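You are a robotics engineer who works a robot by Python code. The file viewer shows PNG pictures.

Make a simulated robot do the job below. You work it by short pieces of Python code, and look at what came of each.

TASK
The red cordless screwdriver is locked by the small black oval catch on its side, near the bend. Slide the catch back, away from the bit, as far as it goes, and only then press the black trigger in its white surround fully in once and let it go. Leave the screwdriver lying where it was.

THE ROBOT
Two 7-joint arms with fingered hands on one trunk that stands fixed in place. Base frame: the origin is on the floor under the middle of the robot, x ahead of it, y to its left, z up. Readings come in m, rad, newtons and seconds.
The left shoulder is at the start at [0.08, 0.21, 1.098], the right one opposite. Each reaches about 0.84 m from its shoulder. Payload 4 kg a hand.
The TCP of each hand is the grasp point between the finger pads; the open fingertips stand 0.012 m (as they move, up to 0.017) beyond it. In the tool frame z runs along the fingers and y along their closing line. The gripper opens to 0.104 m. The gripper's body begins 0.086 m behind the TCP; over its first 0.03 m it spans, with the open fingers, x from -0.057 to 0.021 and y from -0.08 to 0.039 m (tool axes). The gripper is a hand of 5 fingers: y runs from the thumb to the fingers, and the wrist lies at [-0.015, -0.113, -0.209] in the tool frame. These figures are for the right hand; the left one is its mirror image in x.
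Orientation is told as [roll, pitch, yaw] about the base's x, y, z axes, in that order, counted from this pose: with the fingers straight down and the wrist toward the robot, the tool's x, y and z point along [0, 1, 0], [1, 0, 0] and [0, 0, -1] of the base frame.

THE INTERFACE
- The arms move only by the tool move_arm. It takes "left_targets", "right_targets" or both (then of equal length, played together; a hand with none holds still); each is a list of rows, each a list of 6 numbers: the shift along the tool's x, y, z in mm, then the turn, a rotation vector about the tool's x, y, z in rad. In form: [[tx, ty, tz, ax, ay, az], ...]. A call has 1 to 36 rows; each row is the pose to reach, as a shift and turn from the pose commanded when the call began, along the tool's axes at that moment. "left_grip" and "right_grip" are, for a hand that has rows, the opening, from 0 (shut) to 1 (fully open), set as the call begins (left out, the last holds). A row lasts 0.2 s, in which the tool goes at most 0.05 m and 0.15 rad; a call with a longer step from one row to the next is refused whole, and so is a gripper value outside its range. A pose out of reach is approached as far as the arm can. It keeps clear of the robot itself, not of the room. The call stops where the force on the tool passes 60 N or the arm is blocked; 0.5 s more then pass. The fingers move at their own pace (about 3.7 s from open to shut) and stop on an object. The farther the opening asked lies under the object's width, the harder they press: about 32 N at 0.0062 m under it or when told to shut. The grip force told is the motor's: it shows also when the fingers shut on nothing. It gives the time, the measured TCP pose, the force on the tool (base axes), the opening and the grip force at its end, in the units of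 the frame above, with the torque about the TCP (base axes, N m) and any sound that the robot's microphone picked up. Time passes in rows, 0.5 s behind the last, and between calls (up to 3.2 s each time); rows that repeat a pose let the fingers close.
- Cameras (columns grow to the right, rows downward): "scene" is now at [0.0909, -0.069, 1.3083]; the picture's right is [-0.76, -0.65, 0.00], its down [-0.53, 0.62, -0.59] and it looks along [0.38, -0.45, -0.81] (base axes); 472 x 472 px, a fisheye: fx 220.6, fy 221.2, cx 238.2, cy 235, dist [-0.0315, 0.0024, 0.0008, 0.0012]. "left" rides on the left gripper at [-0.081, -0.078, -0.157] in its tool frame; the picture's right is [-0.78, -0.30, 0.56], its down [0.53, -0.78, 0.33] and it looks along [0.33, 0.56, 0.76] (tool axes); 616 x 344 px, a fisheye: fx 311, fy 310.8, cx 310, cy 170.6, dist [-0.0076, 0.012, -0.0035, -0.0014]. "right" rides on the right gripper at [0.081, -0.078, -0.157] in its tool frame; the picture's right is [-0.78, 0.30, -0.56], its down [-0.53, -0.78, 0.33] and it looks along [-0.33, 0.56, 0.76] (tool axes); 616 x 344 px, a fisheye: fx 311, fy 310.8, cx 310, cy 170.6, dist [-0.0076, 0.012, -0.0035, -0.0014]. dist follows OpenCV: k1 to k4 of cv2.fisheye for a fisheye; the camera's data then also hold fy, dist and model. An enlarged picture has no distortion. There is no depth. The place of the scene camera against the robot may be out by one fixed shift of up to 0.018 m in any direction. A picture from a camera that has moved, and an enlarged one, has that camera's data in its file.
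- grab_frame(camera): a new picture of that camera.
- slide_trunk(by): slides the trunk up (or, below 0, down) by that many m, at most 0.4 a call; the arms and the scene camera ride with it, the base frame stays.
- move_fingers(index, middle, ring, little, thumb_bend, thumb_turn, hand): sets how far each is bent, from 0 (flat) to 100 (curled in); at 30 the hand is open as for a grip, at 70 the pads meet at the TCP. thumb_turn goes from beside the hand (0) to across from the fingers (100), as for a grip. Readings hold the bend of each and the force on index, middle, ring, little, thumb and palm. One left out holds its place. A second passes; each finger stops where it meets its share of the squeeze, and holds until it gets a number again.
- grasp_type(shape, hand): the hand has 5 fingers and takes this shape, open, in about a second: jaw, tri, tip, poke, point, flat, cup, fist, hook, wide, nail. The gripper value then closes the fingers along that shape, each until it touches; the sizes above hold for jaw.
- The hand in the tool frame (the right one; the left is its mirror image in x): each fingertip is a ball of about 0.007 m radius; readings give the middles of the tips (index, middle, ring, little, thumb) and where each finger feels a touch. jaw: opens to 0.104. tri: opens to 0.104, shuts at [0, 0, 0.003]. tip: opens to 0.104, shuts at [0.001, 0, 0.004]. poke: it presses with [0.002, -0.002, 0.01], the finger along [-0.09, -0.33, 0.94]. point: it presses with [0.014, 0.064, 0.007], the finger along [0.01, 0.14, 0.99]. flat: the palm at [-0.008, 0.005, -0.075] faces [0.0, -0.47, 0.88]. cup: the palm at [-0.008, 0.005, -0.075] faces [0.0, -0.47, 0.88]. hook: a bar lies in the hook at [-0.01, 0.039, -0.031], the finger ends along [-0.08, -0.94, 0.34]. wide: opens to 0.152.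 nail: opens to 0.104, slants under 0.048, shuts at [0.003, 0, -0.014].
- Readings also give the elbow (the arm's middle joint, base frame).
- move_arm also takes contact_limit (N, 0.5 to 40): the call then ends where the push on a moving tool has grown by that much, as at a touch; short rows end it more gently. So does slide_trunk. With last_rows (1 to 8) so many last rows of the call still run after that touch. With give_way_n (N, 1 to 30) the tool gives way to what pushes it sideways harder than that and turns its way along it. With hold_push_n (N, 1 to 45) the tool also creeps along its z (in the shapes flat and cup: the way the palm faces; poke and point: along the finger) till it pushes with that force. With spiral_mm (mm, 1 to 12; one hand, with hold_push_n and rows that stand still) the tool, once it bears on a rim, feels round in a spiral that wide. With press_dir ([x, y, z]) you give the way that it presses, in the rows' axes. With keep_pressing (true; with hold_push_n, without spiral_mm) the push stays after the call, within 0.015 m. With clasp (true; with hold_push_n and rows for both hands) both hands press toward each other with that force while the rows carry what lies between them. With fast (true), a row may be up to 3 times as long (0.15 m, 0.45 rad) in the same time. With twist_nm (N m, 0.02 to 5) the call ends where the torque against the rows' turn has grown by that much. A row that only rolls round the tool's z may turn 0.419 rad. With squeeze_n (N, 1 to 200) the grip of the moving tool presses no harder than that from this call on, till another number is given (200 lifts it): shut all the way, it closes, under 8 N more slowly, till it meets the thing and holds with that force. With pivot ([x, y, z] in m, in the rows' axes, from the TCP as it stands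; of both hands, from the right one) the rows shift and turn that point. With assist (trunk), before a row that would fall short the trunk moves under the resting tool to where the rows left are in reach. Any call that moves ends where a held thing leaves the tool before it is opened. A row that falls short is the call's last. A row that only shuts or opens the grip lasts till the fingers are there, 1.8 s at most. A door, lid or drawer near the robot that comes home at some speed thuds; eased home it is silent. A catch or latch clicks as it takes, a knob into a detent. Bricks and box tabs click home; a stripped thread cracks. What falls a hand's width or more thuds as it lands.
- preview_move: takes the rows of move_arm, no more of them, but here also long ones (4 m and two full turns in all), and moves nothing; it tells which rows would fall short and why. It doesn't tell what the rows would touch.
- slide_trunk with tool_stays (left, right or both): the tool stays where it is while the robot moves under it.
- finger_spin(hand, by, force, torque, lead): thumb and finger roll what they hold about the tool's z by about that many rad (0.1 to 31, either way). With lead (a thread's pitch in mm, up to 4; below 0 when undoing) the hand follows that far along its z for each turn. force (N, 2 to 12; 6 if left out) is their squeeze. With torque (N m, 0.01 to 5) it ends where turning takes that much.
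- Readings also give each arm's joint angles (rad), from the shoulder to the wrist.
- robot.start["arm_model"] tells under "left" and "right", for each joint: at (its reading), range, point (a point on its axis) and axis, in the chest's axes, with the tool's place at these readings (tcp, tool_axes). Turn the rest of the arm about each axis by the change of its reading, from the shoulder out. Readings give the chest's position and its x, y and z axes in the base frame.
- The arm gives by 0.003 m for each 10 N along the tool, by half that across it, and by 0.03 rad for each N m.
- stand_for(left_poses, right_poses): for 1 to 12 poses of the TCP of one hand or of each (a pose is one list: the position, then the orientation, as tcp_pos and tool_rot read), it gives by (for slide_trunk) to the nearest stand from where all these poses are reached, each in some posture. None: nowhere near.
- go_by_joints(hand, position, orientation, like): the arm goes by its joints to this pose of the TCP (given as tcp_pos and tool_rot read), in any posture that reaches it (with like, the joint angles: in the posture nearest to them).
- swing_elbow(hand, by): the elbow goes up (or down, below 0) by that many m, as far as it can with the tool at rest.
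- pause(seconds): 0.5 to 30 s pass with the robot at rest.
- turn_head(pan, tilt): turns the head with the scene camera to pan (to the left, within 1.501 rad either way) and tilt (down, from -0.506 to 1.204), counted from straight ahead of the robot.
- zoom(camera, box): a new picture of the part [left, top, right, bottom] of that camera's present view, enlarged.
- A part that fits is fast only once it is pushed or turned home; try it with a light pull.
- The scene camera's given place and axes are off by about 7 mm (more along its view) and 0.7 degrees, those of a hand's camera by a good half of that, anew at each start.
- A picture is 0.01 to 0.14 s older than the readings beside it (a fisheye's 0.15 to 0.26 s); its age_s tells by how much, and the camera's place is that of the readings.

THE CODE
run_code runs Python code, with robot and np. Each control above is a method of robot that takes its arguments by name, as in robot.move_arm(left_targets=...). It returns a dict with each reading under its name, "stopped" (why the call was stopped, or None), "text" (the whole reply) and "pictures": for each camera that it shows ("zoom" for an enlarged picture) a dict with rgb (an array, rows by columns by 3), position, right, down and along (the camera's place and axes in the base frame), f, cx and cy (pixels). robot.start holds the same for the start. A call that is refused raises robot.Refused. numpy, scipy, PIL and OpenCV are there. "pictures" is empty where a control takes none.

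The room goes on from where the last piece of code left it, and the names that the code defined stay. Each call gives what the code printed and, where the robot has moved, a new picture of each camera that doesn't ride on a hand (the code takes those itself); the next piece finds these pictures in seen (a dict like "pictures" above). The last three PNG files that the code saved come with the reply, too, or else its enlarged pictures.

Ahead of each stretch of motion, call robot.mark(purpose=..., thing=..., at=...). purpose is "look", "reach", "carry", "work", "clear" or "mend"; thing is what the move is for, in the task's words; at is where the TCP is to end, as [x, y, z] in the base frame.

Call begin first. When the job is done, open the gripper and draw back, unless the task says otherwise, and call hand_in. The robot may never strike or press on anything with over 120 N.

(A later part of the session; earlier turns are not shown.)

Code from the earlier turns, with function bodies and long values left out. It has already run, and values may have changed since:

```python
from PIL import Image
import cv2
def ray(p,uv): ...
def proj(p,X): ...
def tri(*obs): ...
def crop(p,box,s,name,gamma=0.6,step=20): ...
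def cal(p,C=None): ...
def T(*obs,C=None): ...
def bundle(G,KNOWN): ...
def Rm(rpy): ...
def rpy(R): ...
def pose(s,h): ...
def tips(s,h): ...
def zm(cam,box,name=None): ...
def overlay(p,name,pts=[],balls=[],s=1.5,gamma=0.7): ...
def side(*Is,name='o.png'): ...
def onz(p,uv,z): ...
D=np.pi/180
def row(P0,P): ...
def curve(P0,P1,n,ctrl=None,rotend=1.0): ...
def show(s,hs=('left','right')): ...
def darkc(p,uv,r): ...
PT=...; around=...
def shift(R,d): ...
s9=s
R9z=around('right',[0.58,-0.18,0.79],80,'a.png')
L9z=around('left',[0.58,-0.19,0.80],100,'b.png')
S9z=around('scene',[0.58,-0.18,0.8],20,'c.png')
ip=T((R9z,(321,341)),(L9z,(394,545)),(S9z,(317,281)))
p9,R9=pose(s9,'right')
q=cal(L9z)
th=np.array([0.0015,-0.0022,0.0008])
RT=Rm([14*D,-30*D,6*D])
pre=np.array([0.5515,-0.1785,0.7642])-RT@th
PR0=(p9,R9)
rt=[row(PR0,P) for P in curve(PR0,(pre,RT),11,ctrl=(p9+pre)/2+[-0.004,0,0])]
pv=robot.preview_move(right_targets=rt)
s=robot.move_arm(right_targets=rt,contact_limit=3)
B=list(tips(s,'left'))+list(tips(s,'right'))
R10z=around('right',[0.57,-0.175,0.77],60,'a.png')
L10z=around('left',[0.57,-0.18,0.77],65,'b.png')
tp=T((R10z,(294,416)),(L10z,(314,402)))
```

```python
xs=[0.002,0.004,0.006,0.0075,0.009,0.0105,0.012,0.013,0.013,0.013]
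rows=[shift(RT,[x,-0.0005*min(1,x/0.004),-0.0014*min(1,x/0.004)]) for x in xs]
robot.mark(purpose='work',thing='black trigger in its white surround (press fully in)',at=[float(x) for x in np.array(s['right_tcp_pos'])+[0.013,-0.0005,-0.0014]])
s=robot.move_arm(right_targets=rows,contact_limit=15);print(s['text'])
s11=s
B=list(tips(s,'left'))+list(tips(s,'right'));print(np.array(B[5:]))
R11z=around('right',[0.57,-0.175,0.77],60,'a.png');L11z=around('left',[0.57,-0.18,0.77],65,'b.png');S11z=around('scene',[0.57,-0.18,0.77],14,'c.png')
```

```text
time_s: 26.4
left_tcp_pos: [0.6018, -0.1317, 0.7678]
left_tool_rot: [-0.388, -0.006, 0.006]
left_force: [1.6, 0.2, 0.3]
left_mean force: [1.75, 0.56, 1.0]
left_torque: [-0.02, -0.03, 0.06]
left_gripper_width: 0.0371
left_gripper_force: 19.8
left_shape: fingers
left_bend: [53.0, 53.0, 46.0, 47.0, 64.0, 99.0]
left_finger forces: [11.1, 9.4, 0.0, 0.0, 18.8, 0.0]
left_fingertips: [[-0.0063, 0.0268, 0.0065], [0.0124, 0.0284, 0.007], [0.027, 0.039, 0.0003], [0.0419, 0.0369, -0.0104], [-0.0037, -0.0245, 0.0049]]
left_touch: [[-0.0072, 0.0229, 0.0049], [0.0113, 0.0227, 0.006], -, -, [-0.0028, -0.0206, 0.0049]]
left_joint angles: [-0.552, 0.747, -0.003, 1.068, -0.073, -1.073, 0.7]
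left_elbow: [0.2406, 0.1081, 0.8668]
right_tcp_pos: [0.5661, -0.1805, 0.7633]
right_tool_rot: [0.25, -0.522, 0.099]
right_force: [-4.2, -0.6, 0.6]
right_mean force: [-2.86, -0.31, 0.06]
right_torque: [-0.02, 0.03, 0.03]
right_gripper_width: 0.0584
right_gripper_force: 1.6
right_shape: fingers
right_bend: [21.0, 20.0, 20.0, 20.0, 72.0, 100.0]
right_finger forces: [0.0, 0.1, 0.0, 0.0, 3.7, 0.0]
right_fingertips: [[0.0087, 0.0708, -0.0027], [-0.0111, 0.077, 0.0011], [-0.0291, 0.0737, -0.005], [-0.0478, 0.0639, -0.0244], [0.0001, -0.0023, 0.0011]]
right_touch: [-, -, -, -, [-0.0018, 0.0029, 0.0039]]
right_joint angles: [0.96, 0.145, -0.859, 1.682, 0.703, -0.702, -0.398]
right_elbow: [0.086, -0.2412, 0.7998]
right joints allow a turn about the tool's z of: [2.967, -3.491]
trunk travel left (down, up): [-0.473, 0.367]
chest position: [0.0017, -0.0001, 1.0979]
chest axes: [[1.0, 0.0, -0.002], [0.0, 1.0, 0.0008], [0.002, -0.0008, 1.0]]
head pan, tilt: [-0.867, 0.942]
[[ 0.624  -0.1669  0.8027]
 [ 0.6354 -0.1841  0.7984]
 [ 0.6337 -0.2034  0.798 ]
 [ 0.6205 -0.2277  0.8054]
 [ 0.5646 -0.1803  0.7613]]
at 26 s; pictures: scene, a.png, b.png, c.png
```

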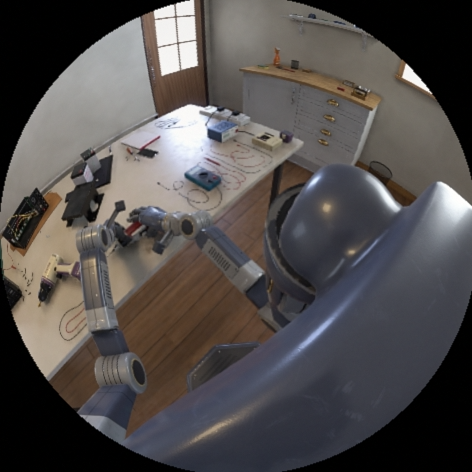

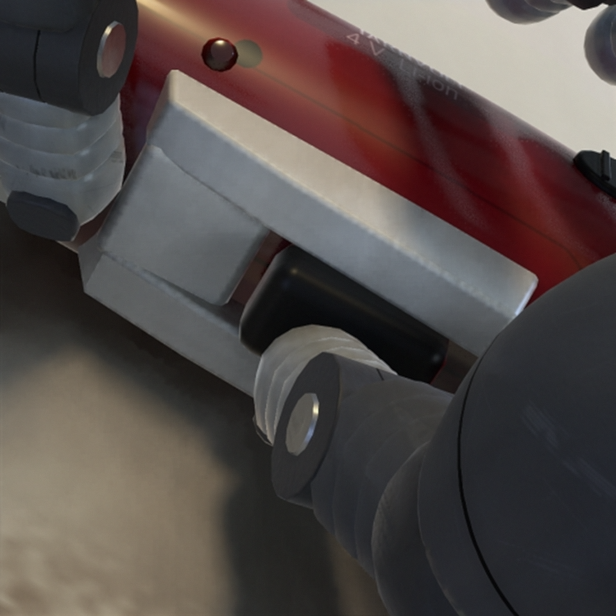

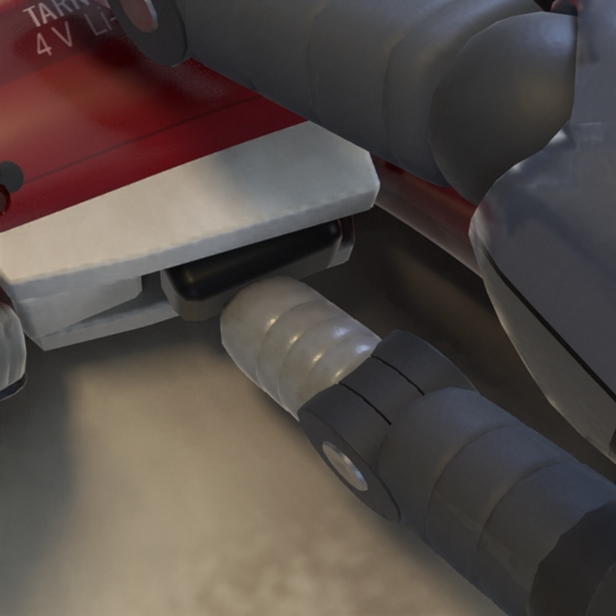

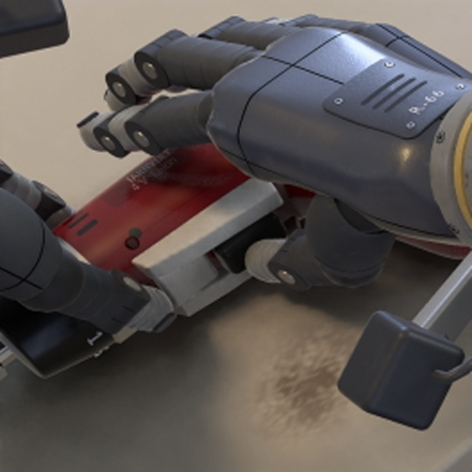

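```python
print('thumb',T((R11z,(318,388)),(L11z,(273,329))))
for k,a,b in (('w2',(512,317),(379,190)),('w5',(86,293),(45,350)),('w4',(172,107),(11,286)),('tf',(284,263),(188,298)),('bf',(240,338),(190,322)),('w1',(536,277),(337,116))):
    print(k,T((R11z,a),(L11z,b)))
S11=around('scene',[0.57,-0.14,0.77],42);overlay(S11,'a.png',PT,s=2)
R11=robot.grab_frame(camera='right')['pictures']['right'];R11['cam']='right';overlay(R11,'b.png',PT,B,s=2)
L11=robot.grab_frame(camera='left')['pictures']['left'];L11['cam']='left';overlay(L11,'c.png',PT,B,s=2)
```

```text
thumb (array([ 0.565 , -0.1798,  0.762 ]), [1.1, 1.1])
w2 (array([ 0.5727, -0.1973,  0.7801]), [0.6, 0.6])
w5 (array([ 0.5776, -0.148 ,  0.7485]), [0.9, 0.9])
w4 (array([ 0.5785, -0.1468,  0.78  ]), [0.9, 0.9])
tf (array([ 0.5705, -0.1689,  0.7725]), [0.6, 0.6])
bf (array([ 0.5709, -0.1692,  0.7589]), [0.4, 0.4])
w1 (array([ 0.5846, -0.1988,  0.78  ]), [1.6, 1.6])
at 26 s; pictures: a.png, b.png, c.png
```

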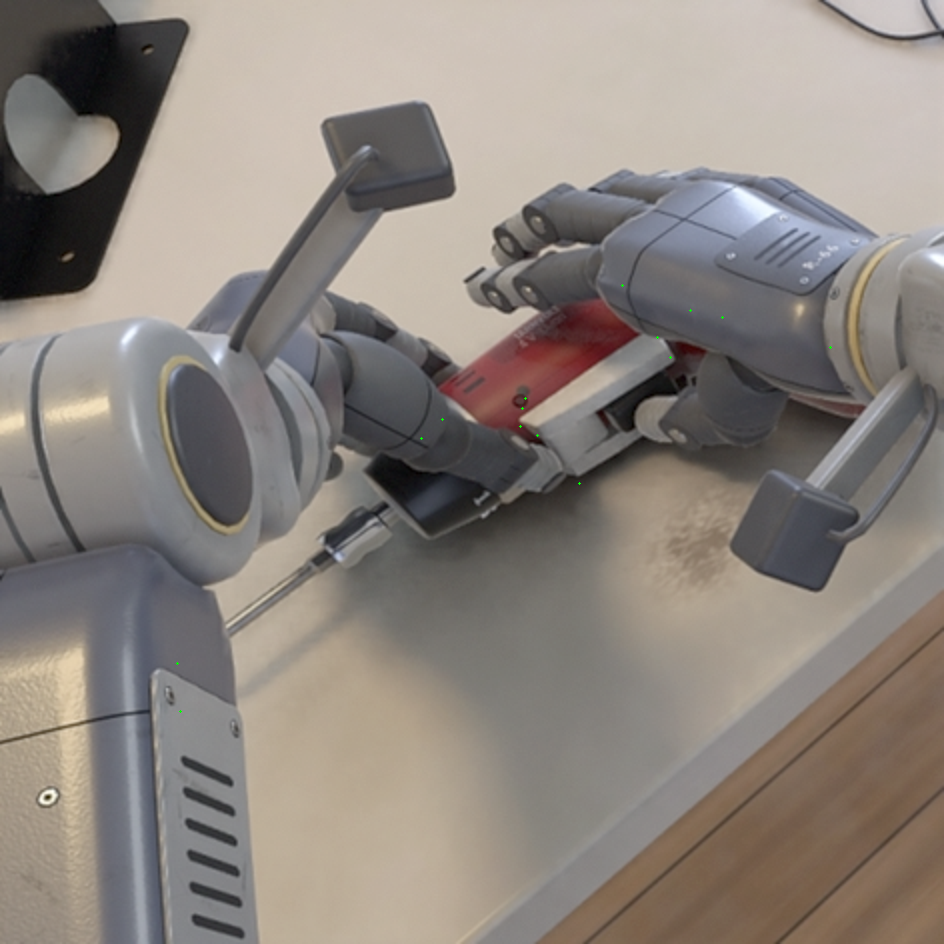

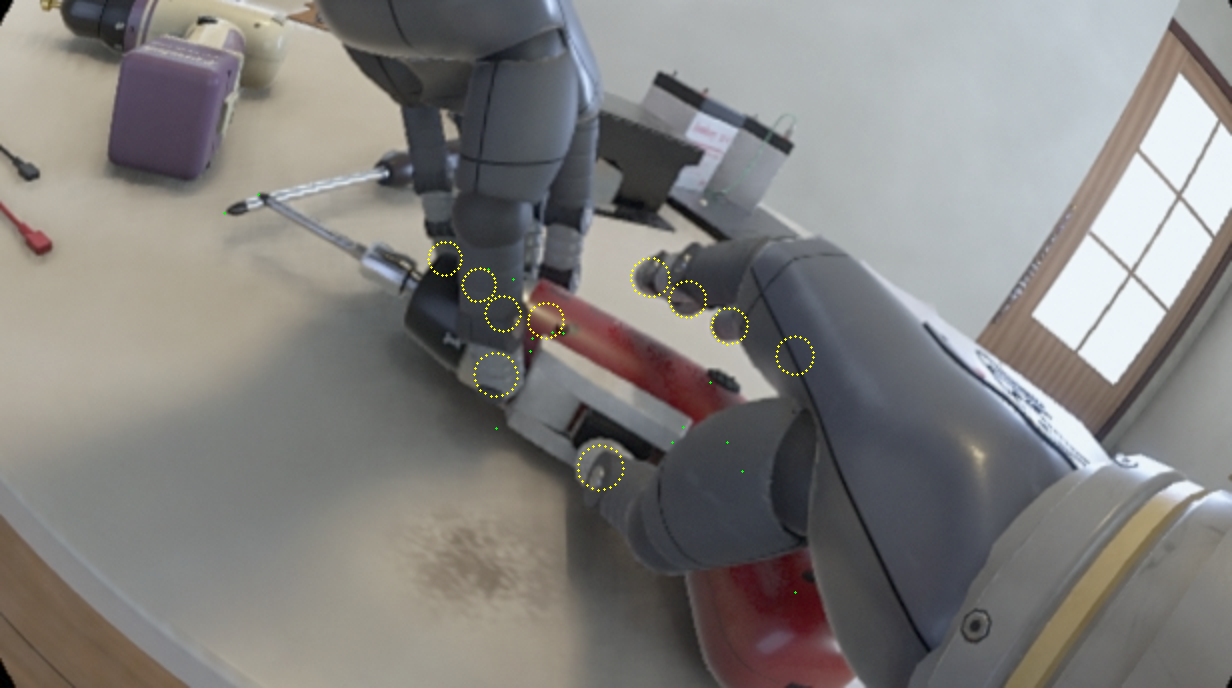

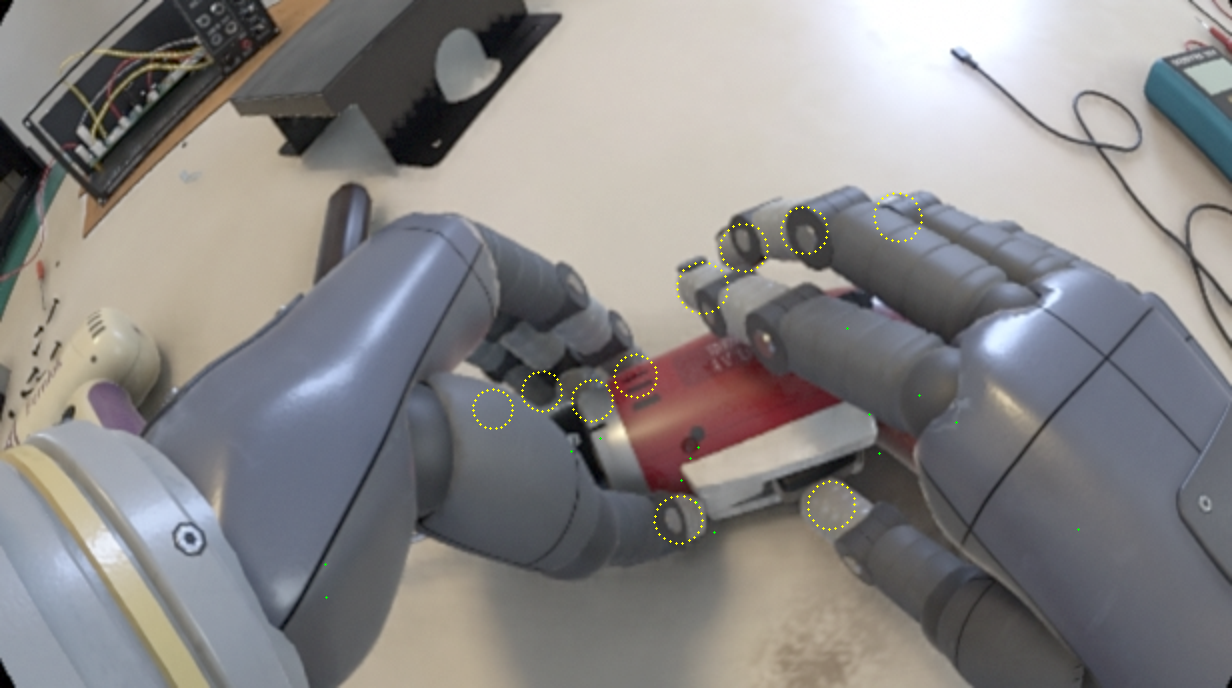

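```python
xs=[0.001,0.002,0.0035,0.005,0.006,0.006,0.006]
rows=[shift(RT,[x,0.001*min(1,x/0.003),0.0022*min(1,x/0.002)]) for x in xs]
robot.mark(purpose='work',thing='black trigger in its white surround (press fully in)',at=[float(x) for x in np.array(s['right_tcp_pos'])+[0.006,0.001,0.002]])
s=robot.move_arm(right_targets=rows,contact_limit=15);print(s['text'])
s12=s
B=list(tips(s,'left'))+list(tips(s,'right'));print(np.array(B[5:]))
R12z=around('right',[0.575,-0.175,0.77],60,'a.png');L12z=around('left',[0.575,-0.18,0.77],65,'b.png')
R12=robot.grab_frame(camera='right')['pictures']['right'];R12['cam']='right';overlay(R12,'c.png',PT,s=2)
```

```text
time_s: 27.9
left_tcp_pos: [0.6025, -0.1322, 0.7679]
left_tool_rot: [-0.386, -0.008, 0.006]
left_force: [4.0, 1.0, 0.5]
left_mean force: [4.32, 1.11, 0.82]
left_torque: [-0.01, -0.08, 0.18]
left_gripper_width: 0.0371
left_gripper_force: 19.7
left_shape: fingers
left_bend: [52.0, 53.0, 46.0, 47.0, 64.0, 99.0]
left_finger forces: [11.6, 9.8, 0.0, 0.1, 18.6, 0.0]
left_fingertips: [[-0.0061, 0.0283, 0.0064], [0.0124, 0.0284, 0.007], [0.027, 0.039, 0.0003], [0.0419, 0.0369, -0.0104], [-0.0041, -0.0243, 0.0056]]
left_touch: [[-0.0071, 0.0235, 0.0066], [0.0113, 0.023, 0.0061], -, -, [-0.0031, -0.0203, 0.0047]]
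left_joint angles: [-0.552, 0.747, -0.003, 1.068, -0.075, -1.072, 0.702]
left_elbow: [0.2406, 0.1081, 0.8668]
right_tcp_pos: [0.5711, -0.1798, 0.7646]
right_tool_rot: [0.249, -0.521, 0.099]
right_force: [-5.2, -1.5, 0.2]
right_mean force: [-5.19, -1.5, 0.11]
right_torque: [-0.03, 0.04, -0.03]
right_gripper_width: 0.0601
right_gripper_force: 3.0
right_shape: fingers
right_bend: [21.0, 20.0, 20.0, 20.0, 72.0, 100.0]
right_finger forces: [0.0, 0.0, 0.0, 0.0, 5.4, 0.0]
right_fingertips: [[0.0087, 0.0708, -0.0027], [-0.0111, 0.077, 0.0011], [-0.0291, 0.0737, -0.005], [-0.0478, 0.0639, -0.0244], [0.0005, -0.0039, 0.0005]]
right_touch: [-, -, -, -, [-0.0016, 0.0007, 0.0043]]
right_joint angles: [0.937, 0.173, -0.859, 1.669, 0.688, -0.693, -0.358]
right_elbow: [0.0901, -0.2506, 0.8001]
right joints allow a turn about the tool's z of: [2.967, -3.316]
trunk travel left (down, up): [-0.473, 0.367]
chest position: [0.0018, -0.0002, 1.0979]
chest axes: [[1.0, 0.0, -0.0021], [0.0, 1.0, 0.0009], [0.0021, -0.0009, 1.0]]
head pan, tilt: [-0.867, 0.942]
heard: click
[[ 0.6291 -0.1662  0.804 ]
 [ 0.6405 -0.1834  0.7996]
 [ 0.6388 -0.2027  0.7993]
 [ 0.6255 -0.227   0.8067]
 [ 0.5679 -0.1795  0.7623]]
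at 29 s; pictures: scene, a.png, b.png, c.png
```

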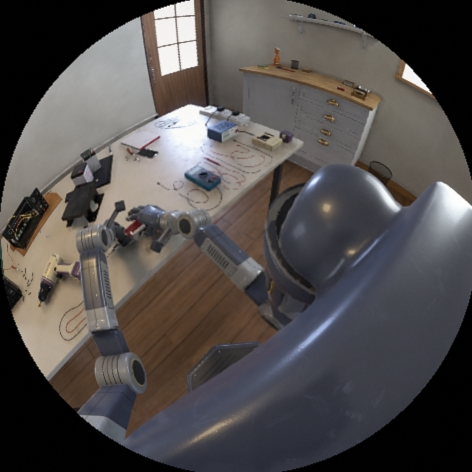

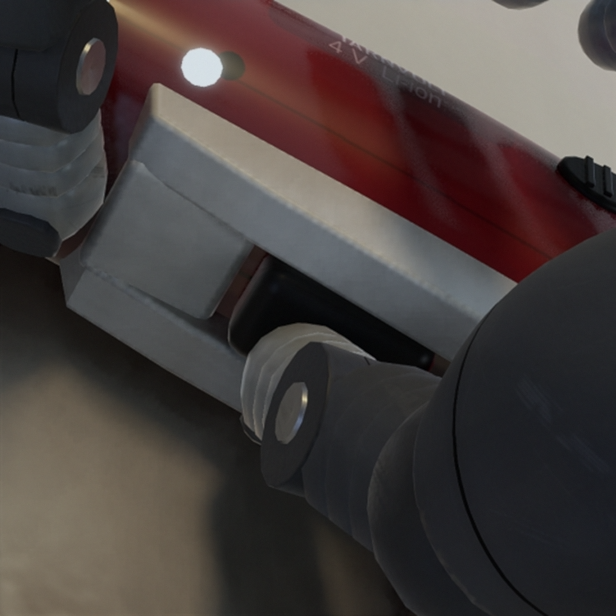

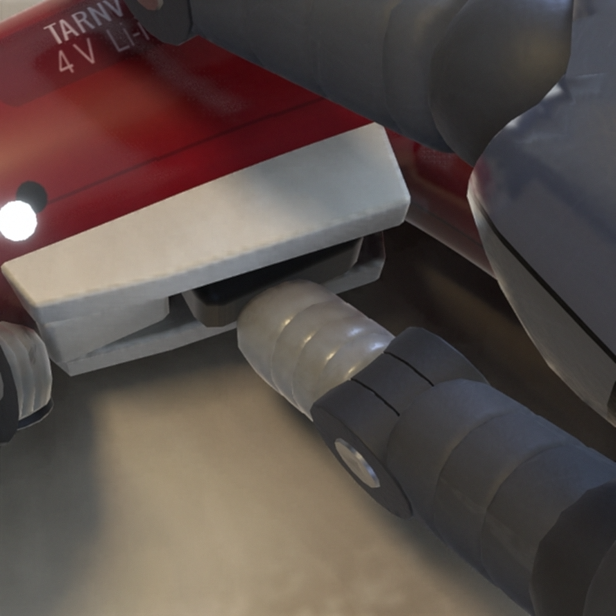

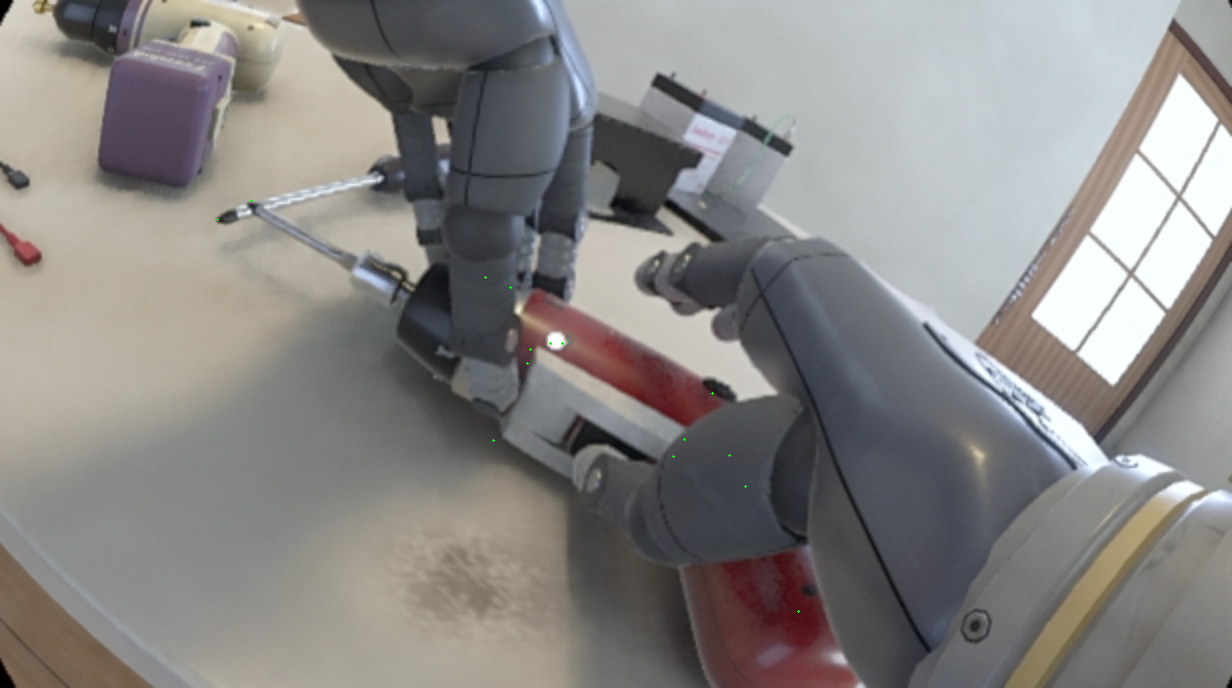

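```python
xs=[0.0015,0.003,0.0045,0.0055,0.0055,0.0055]
rows=[shift(RT,[x,0,0.0015*x/0.0055]) for x in xs]
robot.mark(purpose='work',thing='black trigger in its white surround (press fully in)',at=[float(x) for x in np.array(s['right_tcp_pos'])+[0.0055,0,0.0015]])
s=robot.move_arm(right_targets=rows,contact_limit=15);print(s['text'])
s13=s
B=list(tips(s,'left'))+list(tips(s,'right'));print(np.array(B[5:]))
R13z=around('right',[0.577,-0.175,0.77],60,'a.png');L13z=around('left',[0.577,-0.18,0.77],65,'b.png')
R13=robot.grab_frame(camera='right')['pictures']['right'];R13['cam']='right';overlay(R13,'c.png',PT,s=2)
```

```text
time_s: 30.1
left_tcp_pos: [0.6034, -0.1316, 0.7665]
left_tool_rot: [-0.387, -0.008, 0.01]
left_force: [5.4, 2.1, 1.2]
left_mean force: [5.38, 2.05, 0.55]
left_torque: [0.03, -0.08, 0.2]
left_gripper_width: 0.0371
left_gripper_force: 20.4
left_shape: fingers
left_bend: [52.0, 52.0, 46.0, 47.0, 65.0, 98.0]
left_finger forces: [12.5, 10.0, 0.0, 0.1, 18.4, 0.1]
left_fingertips: [[-0.0059, 0.0298, 0.0062], [0.0124, 0.0284, 0.007], [0.027, 0.039, 0.0003], [0.0419, 0.0369, -0.0104], [-0.0056, -0.0227, 0.0049]]
left_touch: [[-0.0065, 0.025, 0.0056], [0.0105, 0.0239, 0.0062], -, -, [-0.0038, -0.0192, 0.0049]]
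left_joint angles: [-0.552, 0.747, -0.003, 1.068, -0.079, -1.072, 0.703]
left_elbow: [0.2406, 0.1081, 0.8668]
right_tcp_pos: [0.5764, -0.1799, 0.7655]
right_tool_rot: [0.249, -0.521, 0.099]
right_force: [-7.3, -2.3, -0.1]
right_mean force: [-6.66, -2.38, -0.2]
right_torque: [-0.02, 0.01, -0.04]
right_gripper_width: 0.0621
right_gripper_force: 3.8
right_shape: fingers
right_bend: [21.0, 20.0, 20.0, 20.0, 72.0, 100.0]
right_finger forces: [0.1, 0.0, 0.0, 0.0, 6.8, 0.0]
right_fingertips: [[0.0087, 0.0708, -0.0027], [-0.0111, 0.077, 0.0011], [-0.0291, 0.0737, -0.005], [-0.0478, 0.0639, -0.0244], [0.0001, -0.0049, 0.0022]]
right_touch: [-, -, -, -, [-0.0012, -0.0007, 0.0054]]
right_joint angles: [0.922, 0.197, -0.857, 1.655, 0.684, -0.686, -0.333]
right_elbow: [0.0976, -0.2566, 0.7995]
right joints allow a turn about the tool's z of: [2.967, -3.316]
trunk travel left (down, up): [-0.473, 0.367]
chest position: [0.0019, -0.0002, 1.0979]
chest axes: [[1.0, 0.0, -0.0023], [0.0, 1.0, 0.0009], [0.0023, -0.0009, 1.0]]
head pan, tilt: [-0.867, 0.942]
[[ 0.6344 -0.1663  0.8049]
 [ 0.6458 -0.1835  0.8005]
 [ 0.6441 -0.2028  0.8002]
 [ 0.6308 -0.2271  0.8076]
 [ 0.5732 -0.1796  0.7612]]
at 31 s; pictures: scene, a.png, b.png, c.png
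```

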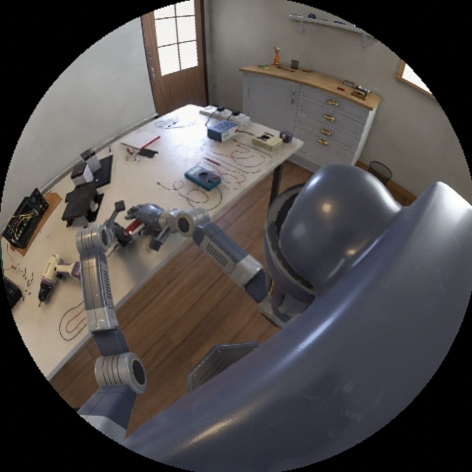

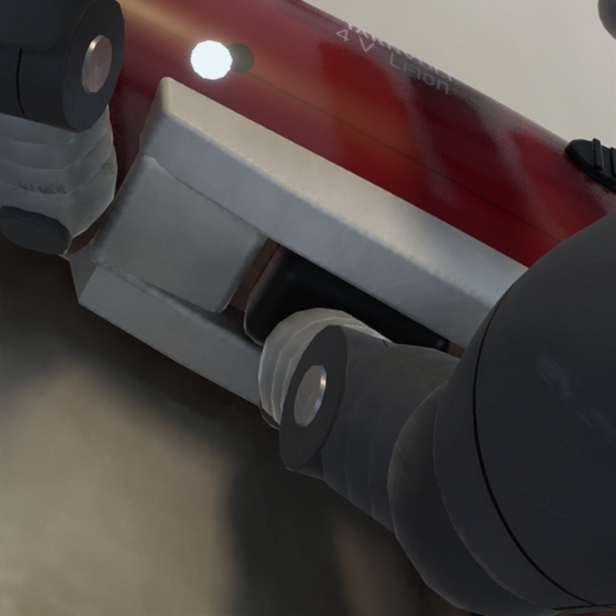

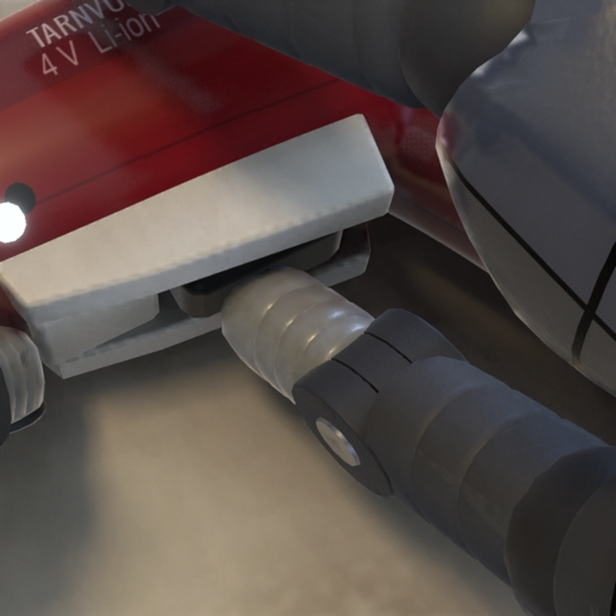

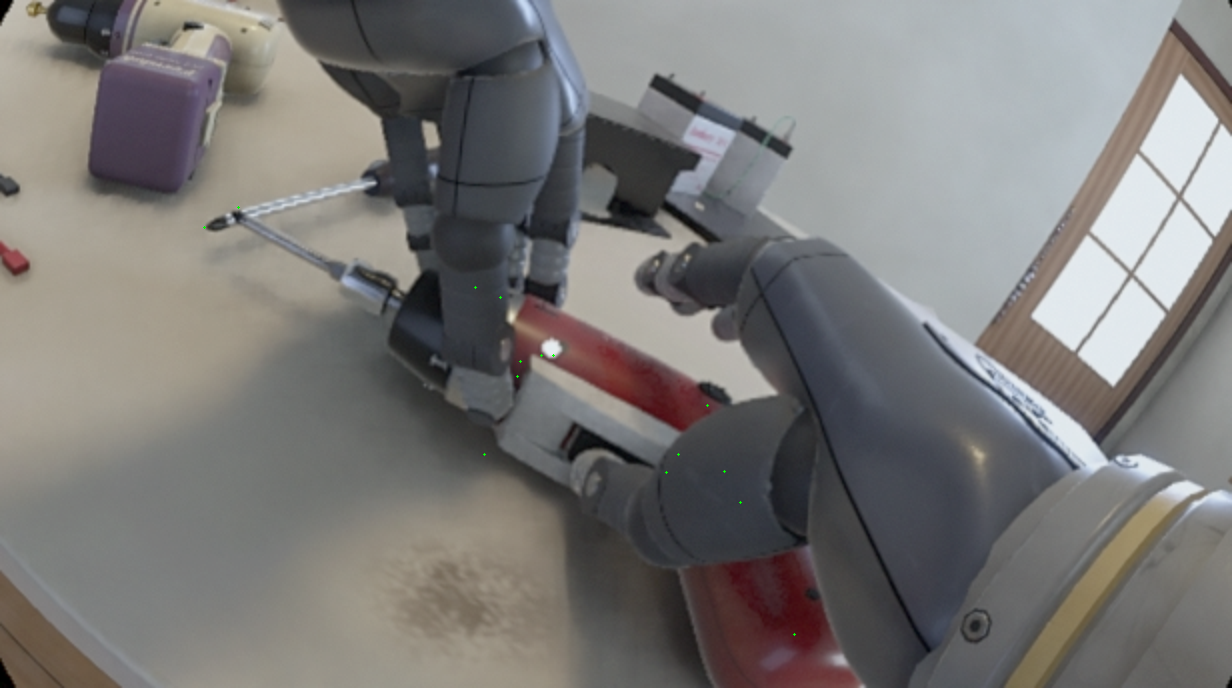

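```python
def warp(p,src,dst):
    M,_=cv2.estimateAffinePartial2D(np.float32(src),np.float32(dst),method=cv2.LMEDS)
    im=(255*(p['rgb']/255.)**0.5).astype(np.uint8)
    return cv2.warpAffine(im,M,(1100,520),flags=cv2.INTER_CUBIC)
# upper cheek rear corner, front corner ; lower cheek front, rear
srcs={10:[(393,225),(17,304),(52,366),(369,284)],11:[(379,190),(11,286),(45,350),(349,259)],12:[(410,198),(33,306),(71,376),(380,279)],13:[(394,187),(24,307),(63,379),(364,273)]}
a=np.array(srcs[10],float);ang=np.arctan2(*(a[0]-a[1])[::-1]);c_,s_=np.cos(-ang),np.sin(-ang)
dst=(a-a[1])@np.array([[c_,s_],[-s_,c_]])*2.6+[30,100]
ims=[warp(p_,srcs[k],dst)[60:360] for k,p_ in((10,L10z),(11,L11z),(12,L12z),(13,L13z))]
o=np.vstack(ims).copy()
for i in range(4):
    for y in range(0,300,20):
        cv2.line(o,(400,i*300+y),(410,i*300+y),(0,255,255));cv2.line(o,(960,i*300+y),(970,i*300+y),(0,255,255))
Image.fromarray(o).save('a.png')
crop(R13z,(150,180,500,480),2.5,'b.png',gamma=0.5)
```

```text
at 31 s; pictures: a.png, b.png
```

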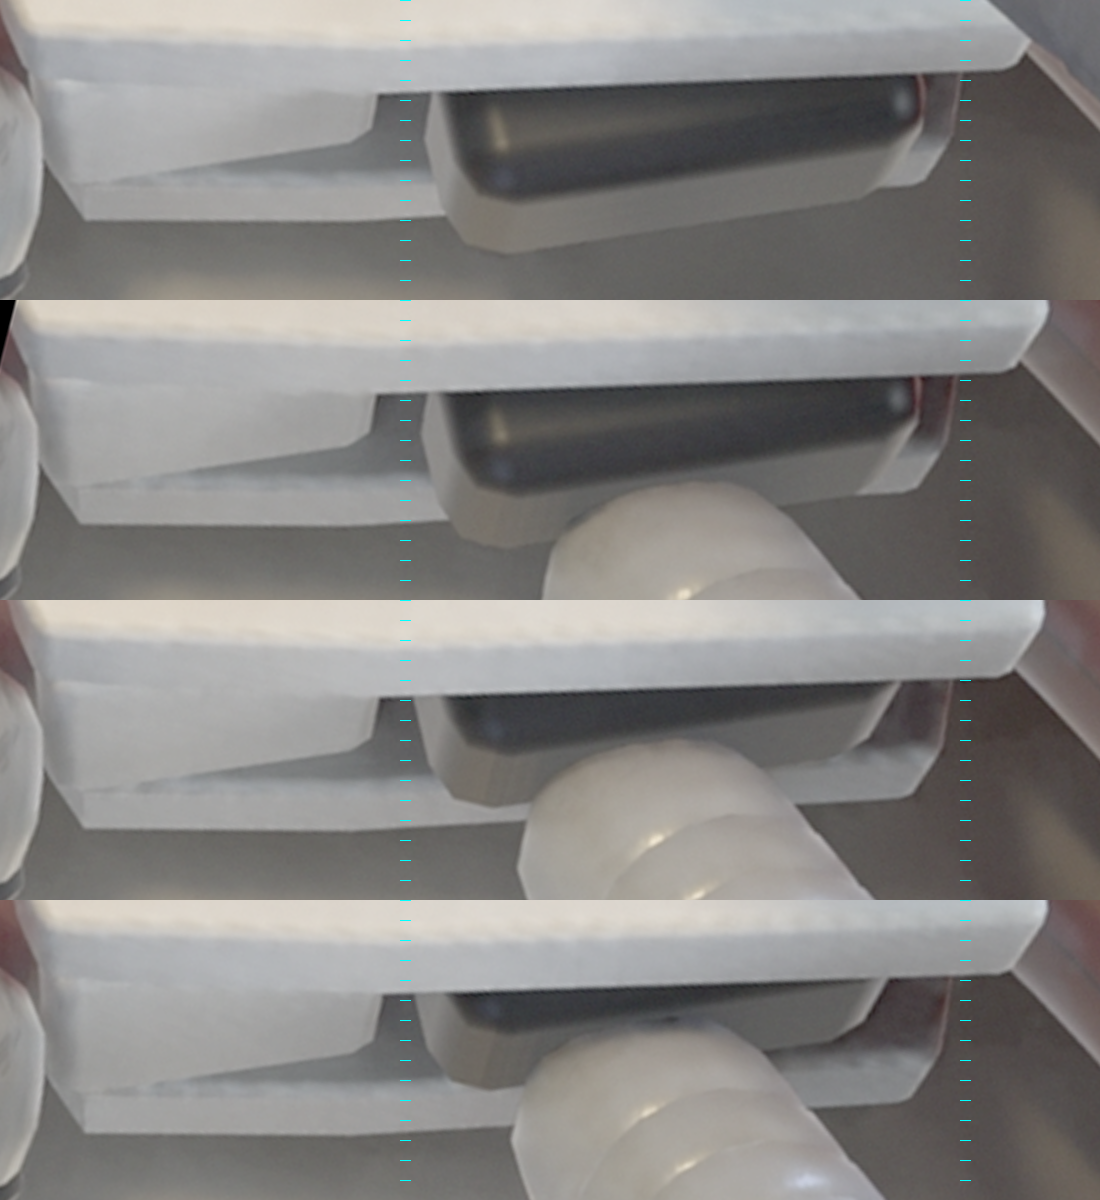

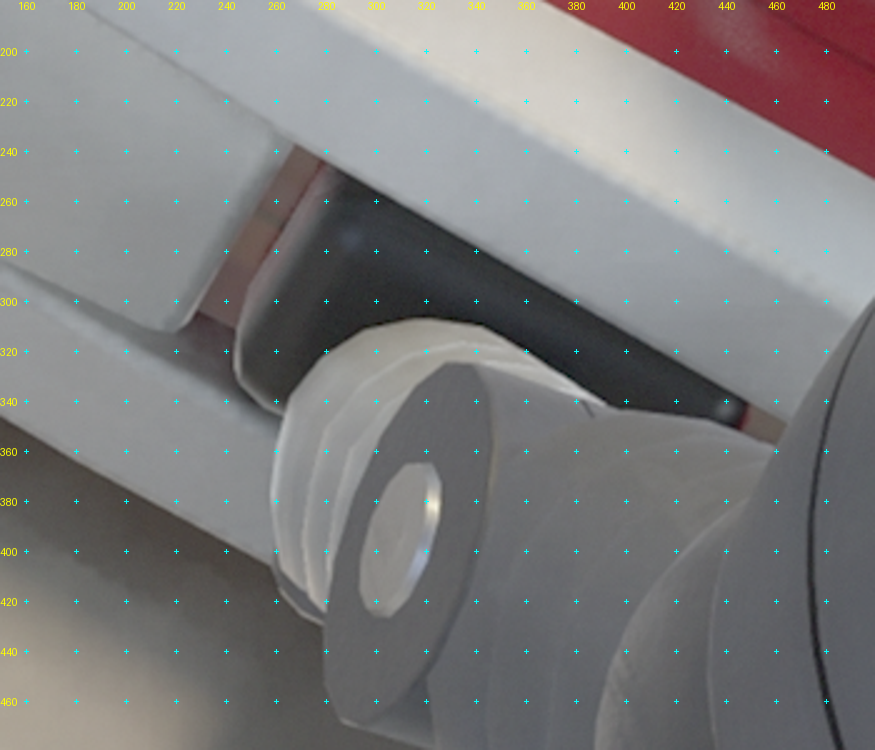

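```python
xs=[0.0015,0.003,0.0045,0.006,0.006,0.006]
rows=[shift(RT,[x,0,0.0015*x/0.006]) for x in xs]
robot.mark(purpose='work',thing='black trigger in its white surround (press fully in)',at=[float(x) for x in np.array(s['right_tcp_pos'])+[0.006,0,0.0015]])
s=robot.move_arm(right_targets=rows,contact_limit=15);print(s['text'])
s14=s
B=list(tips(s,'left'))+list(tips(s,'right'));print(np.array(B[5:]))
R14z=around('right',[0.58,-0.175,0.77],60,'a.png');L14z=around('left',[0.58,-0.18,0.77],65,'b.png')
R14=robot.grab_frame(camera='right')['pictures']['right'];R14['cam']='right';overlay(R14,'c.png',PT,s=2)
```

```text
time_s: 32.6
left_tcp_pos: [0.6035, -0.13, 0.7665]
left_tool_rot: [-0.385, -0.005, 0.016]
left_force: [7.0, 5.1, -0.2]
left_mean force: [8.13, 4.84, -0.26]
left_torque: [0.03, -0.06, 0.34]
left_gripper_width: 0.0421
left_gripper_force: 13.0
left_shape: fingers
left_bend: [54.0, 57.0, 46.0, 47.0, 50.0, 100.0]
left_finger forces: [11.5, 5.7, 0.0, 0.1, 9.0, 0.1]
left_fingertips: [[-0.0061, 0.026, 0.0062], [0.0121, 0.0224, 0.0058], [0.027, 0.039, 0.0003], [0.0419, 0.0369, -0.0104], [0.0044, -0.0301, 0.0011]]
left_touch: [[-0.0069, 0.0222, 0.0066], [0.0103, 0.0193, 0.0051], -, -, [0.0055, -0.0243, 0.0019]]
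left_joint angles: [-0.548, 0.747, -0.002, 1.068, -0.082, -1.073, 0.705]
left_elbow: [0.2406, 0.1081, 0.8668]
right_tcp_pos: [0.5838, -0.1825, 0.7675]
right_tool_rot: [0.246, -0.521, 0.097]
right_force: [-6.9, -6.1, 0.5]
right_mean force: [-8.77, -4.48, 0.44]
right_torque: [-0.05, 0.07, -0.05]
right_gripper_width: 0.064
right_gripper_force: 3.9
right_shape: fingers
right_bend: [21.0, 20.0, 20.0, 20.0, 69.0, 100.0]
right_finger forces: [0.1, 0.0, 0.0, 0.1, 7.7, 0.0]
right_fingertips: [[0.0087, 0.0708, -0.0027], [-0.0111, 0.077, 0.0011], [-0.0291, 0.0737, -0.005], [-0.0478, 0.0639, -0.0244], [-0.0026, -0.0066, 0.0028]]
right_touch: [-, -, -, -, [-0.0035, -0.0015, 0.0046]]
right_joint angles: [0.902, 0.227, -0.853, 1.637, 0.679, -0.677, -0.305]
right_elbow: [0.1017, -0.2632, 0.8029]
right joints allow a turn about the tool's z of: [3.142, -3.316]
trunk travel left (down, up): [-0.473, 0.367]
chest position: [0.0022, -0.0002, 1.0979]
chest axes: [[1.0, 0.0001, -0.0025], [-0.0001, 1.0, 0.0009], [0.0025, -0.0009, 1.0]]
head pan, tilt: [-0.867, 0.942]
[[ 0.6418 -0.169   0.8068]
 [ 0.6532 -0.1863  0.8026]
 [ 0.6514 -0.2055  0.8022]
 [ 0.6381 -0.2298  0.8097]
 [ 0.5799 -0.1847  0.7613]]
at 33 s; pictures: scene, a.png, b.png, c.png
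```

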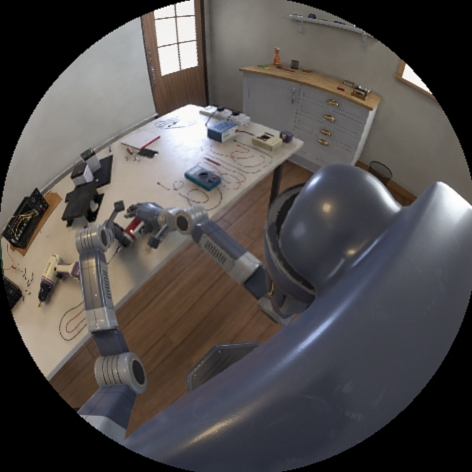

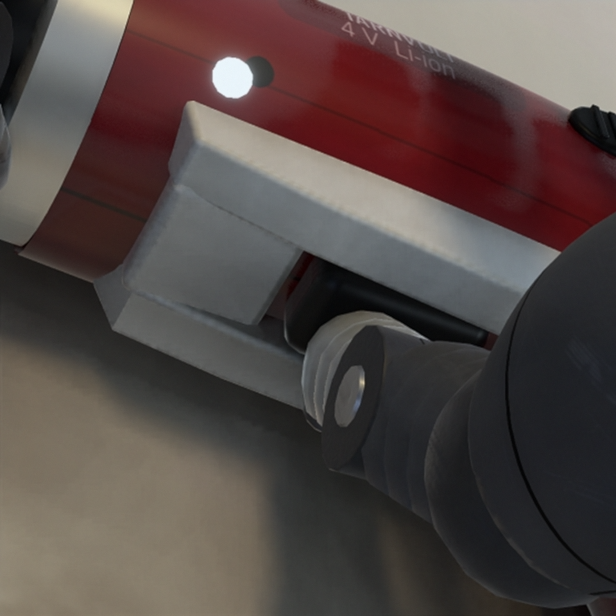

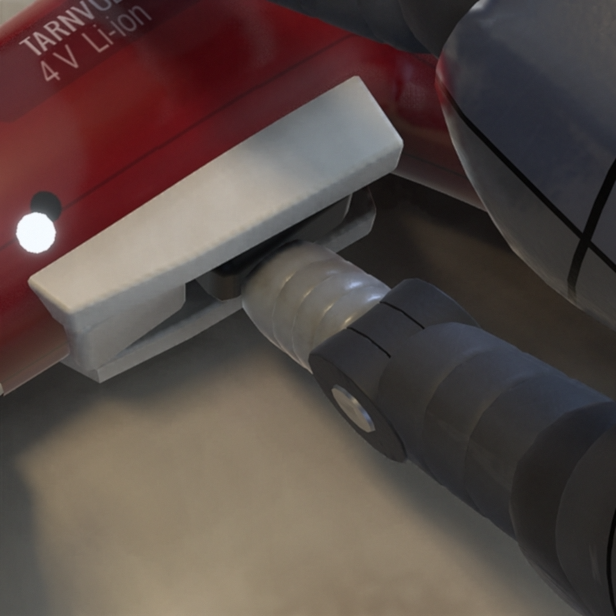

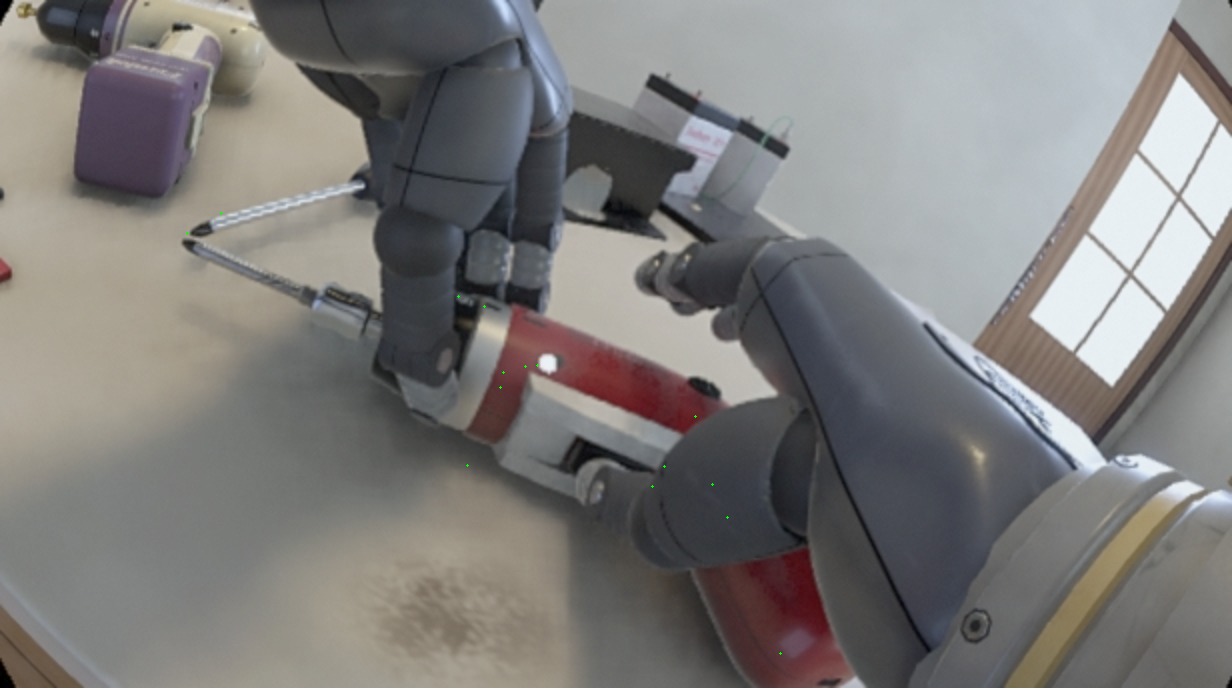

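```python
print(s.get('heard'))
srcs[14]=[(404,145),(71,315),(101,382),(370,233)]
ims=[warp(p_,srcs[k],dst)[60:360] for k,p_ in((12,L12z),(13,L13z),(14,L14z))]
o=np.vstack(ims).copy()
for i in range(3):
    for y in range(0,300,20):
        cv2.line(o,(400,i*300+y),(410,i*300+y),(0,255,255));cv2.line(o,(960,i*300+y),(970,i*300+y),(0,255,255))
Image.fromarray(o).save('a.png')
R15z=around('right',[0.58,-0.16,0.77],80,'b.png');L15z=around('left',[0.58,-0.17,0.77],90,'c.png')
for nm,(Rp,Lp),pts in (('10',(R10z,L10z),{'w3':((162,99),(-8,255)),'w4':((157,136),(17,304)),'w5':((76,310),(52,366)),'rampb':((208,325),(150,316)),'bf':((218,353),(190,344))}),
  ('13',(R13z,L13z),{'w3':((166,76),(-4,266)),'w4':((162,113),(24,307)),'w5':((79,302),(63,379)),'rampb':((219,313),(157,316)),'bf':((243,331),(189,317))}),
  ('14',(R14z,L14z),{'w3':((189,100),(27,280)),'w4':((195,140),(71,315)),'w5':((112,329),(101,382)),'rampb':((254,326),(184,303)),'bf':((284,338),(216,298))})):
    X={k:T((Rp,a),(Lp,b))[0] for k,(a,b) in pts.items()};print(nm,X)
```

```text
None
10 {'w3': array([ 0.5845, -0.1442,  0.7781]), 'w4': array([ 0.5772, -0.1457,  0.7766]), 'w5': array([ 0.5762, -0.147 ,  0.7456]), 'rampb': array([ 0.5755, -0.1641,  0.7546]), 'bf': array([ 0.5691, -0.1673,  0.7557])}
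13 {'w3': array([ 0.5889, -0.1449,  0.7806]), 'w4': array([ 0.5824, -0.1468,  0.7794]), 'w5': array([ 0.5806, -0.1485,  0.7485]), 'rampb': array([ 0.5821, -0.1653,  0.7565]), 'bf': array([ 0.58  , -0.1693,  0.7575])}
14 {'w3': array([ 0.5894, -0.1484,  0.7795]), 'w4': array([ 0.5827, -0.1519,  0.7792]), 'w5': array([ 0.5821, -0.1539,  0.7471]), 'rampb': array([ 0.5868, -0.1701,  0.7548]), 'bf': array([ 0.5852, -0.1744,  0.7567])}
at 36 s; pictures: a.png, b.png, c.png
```

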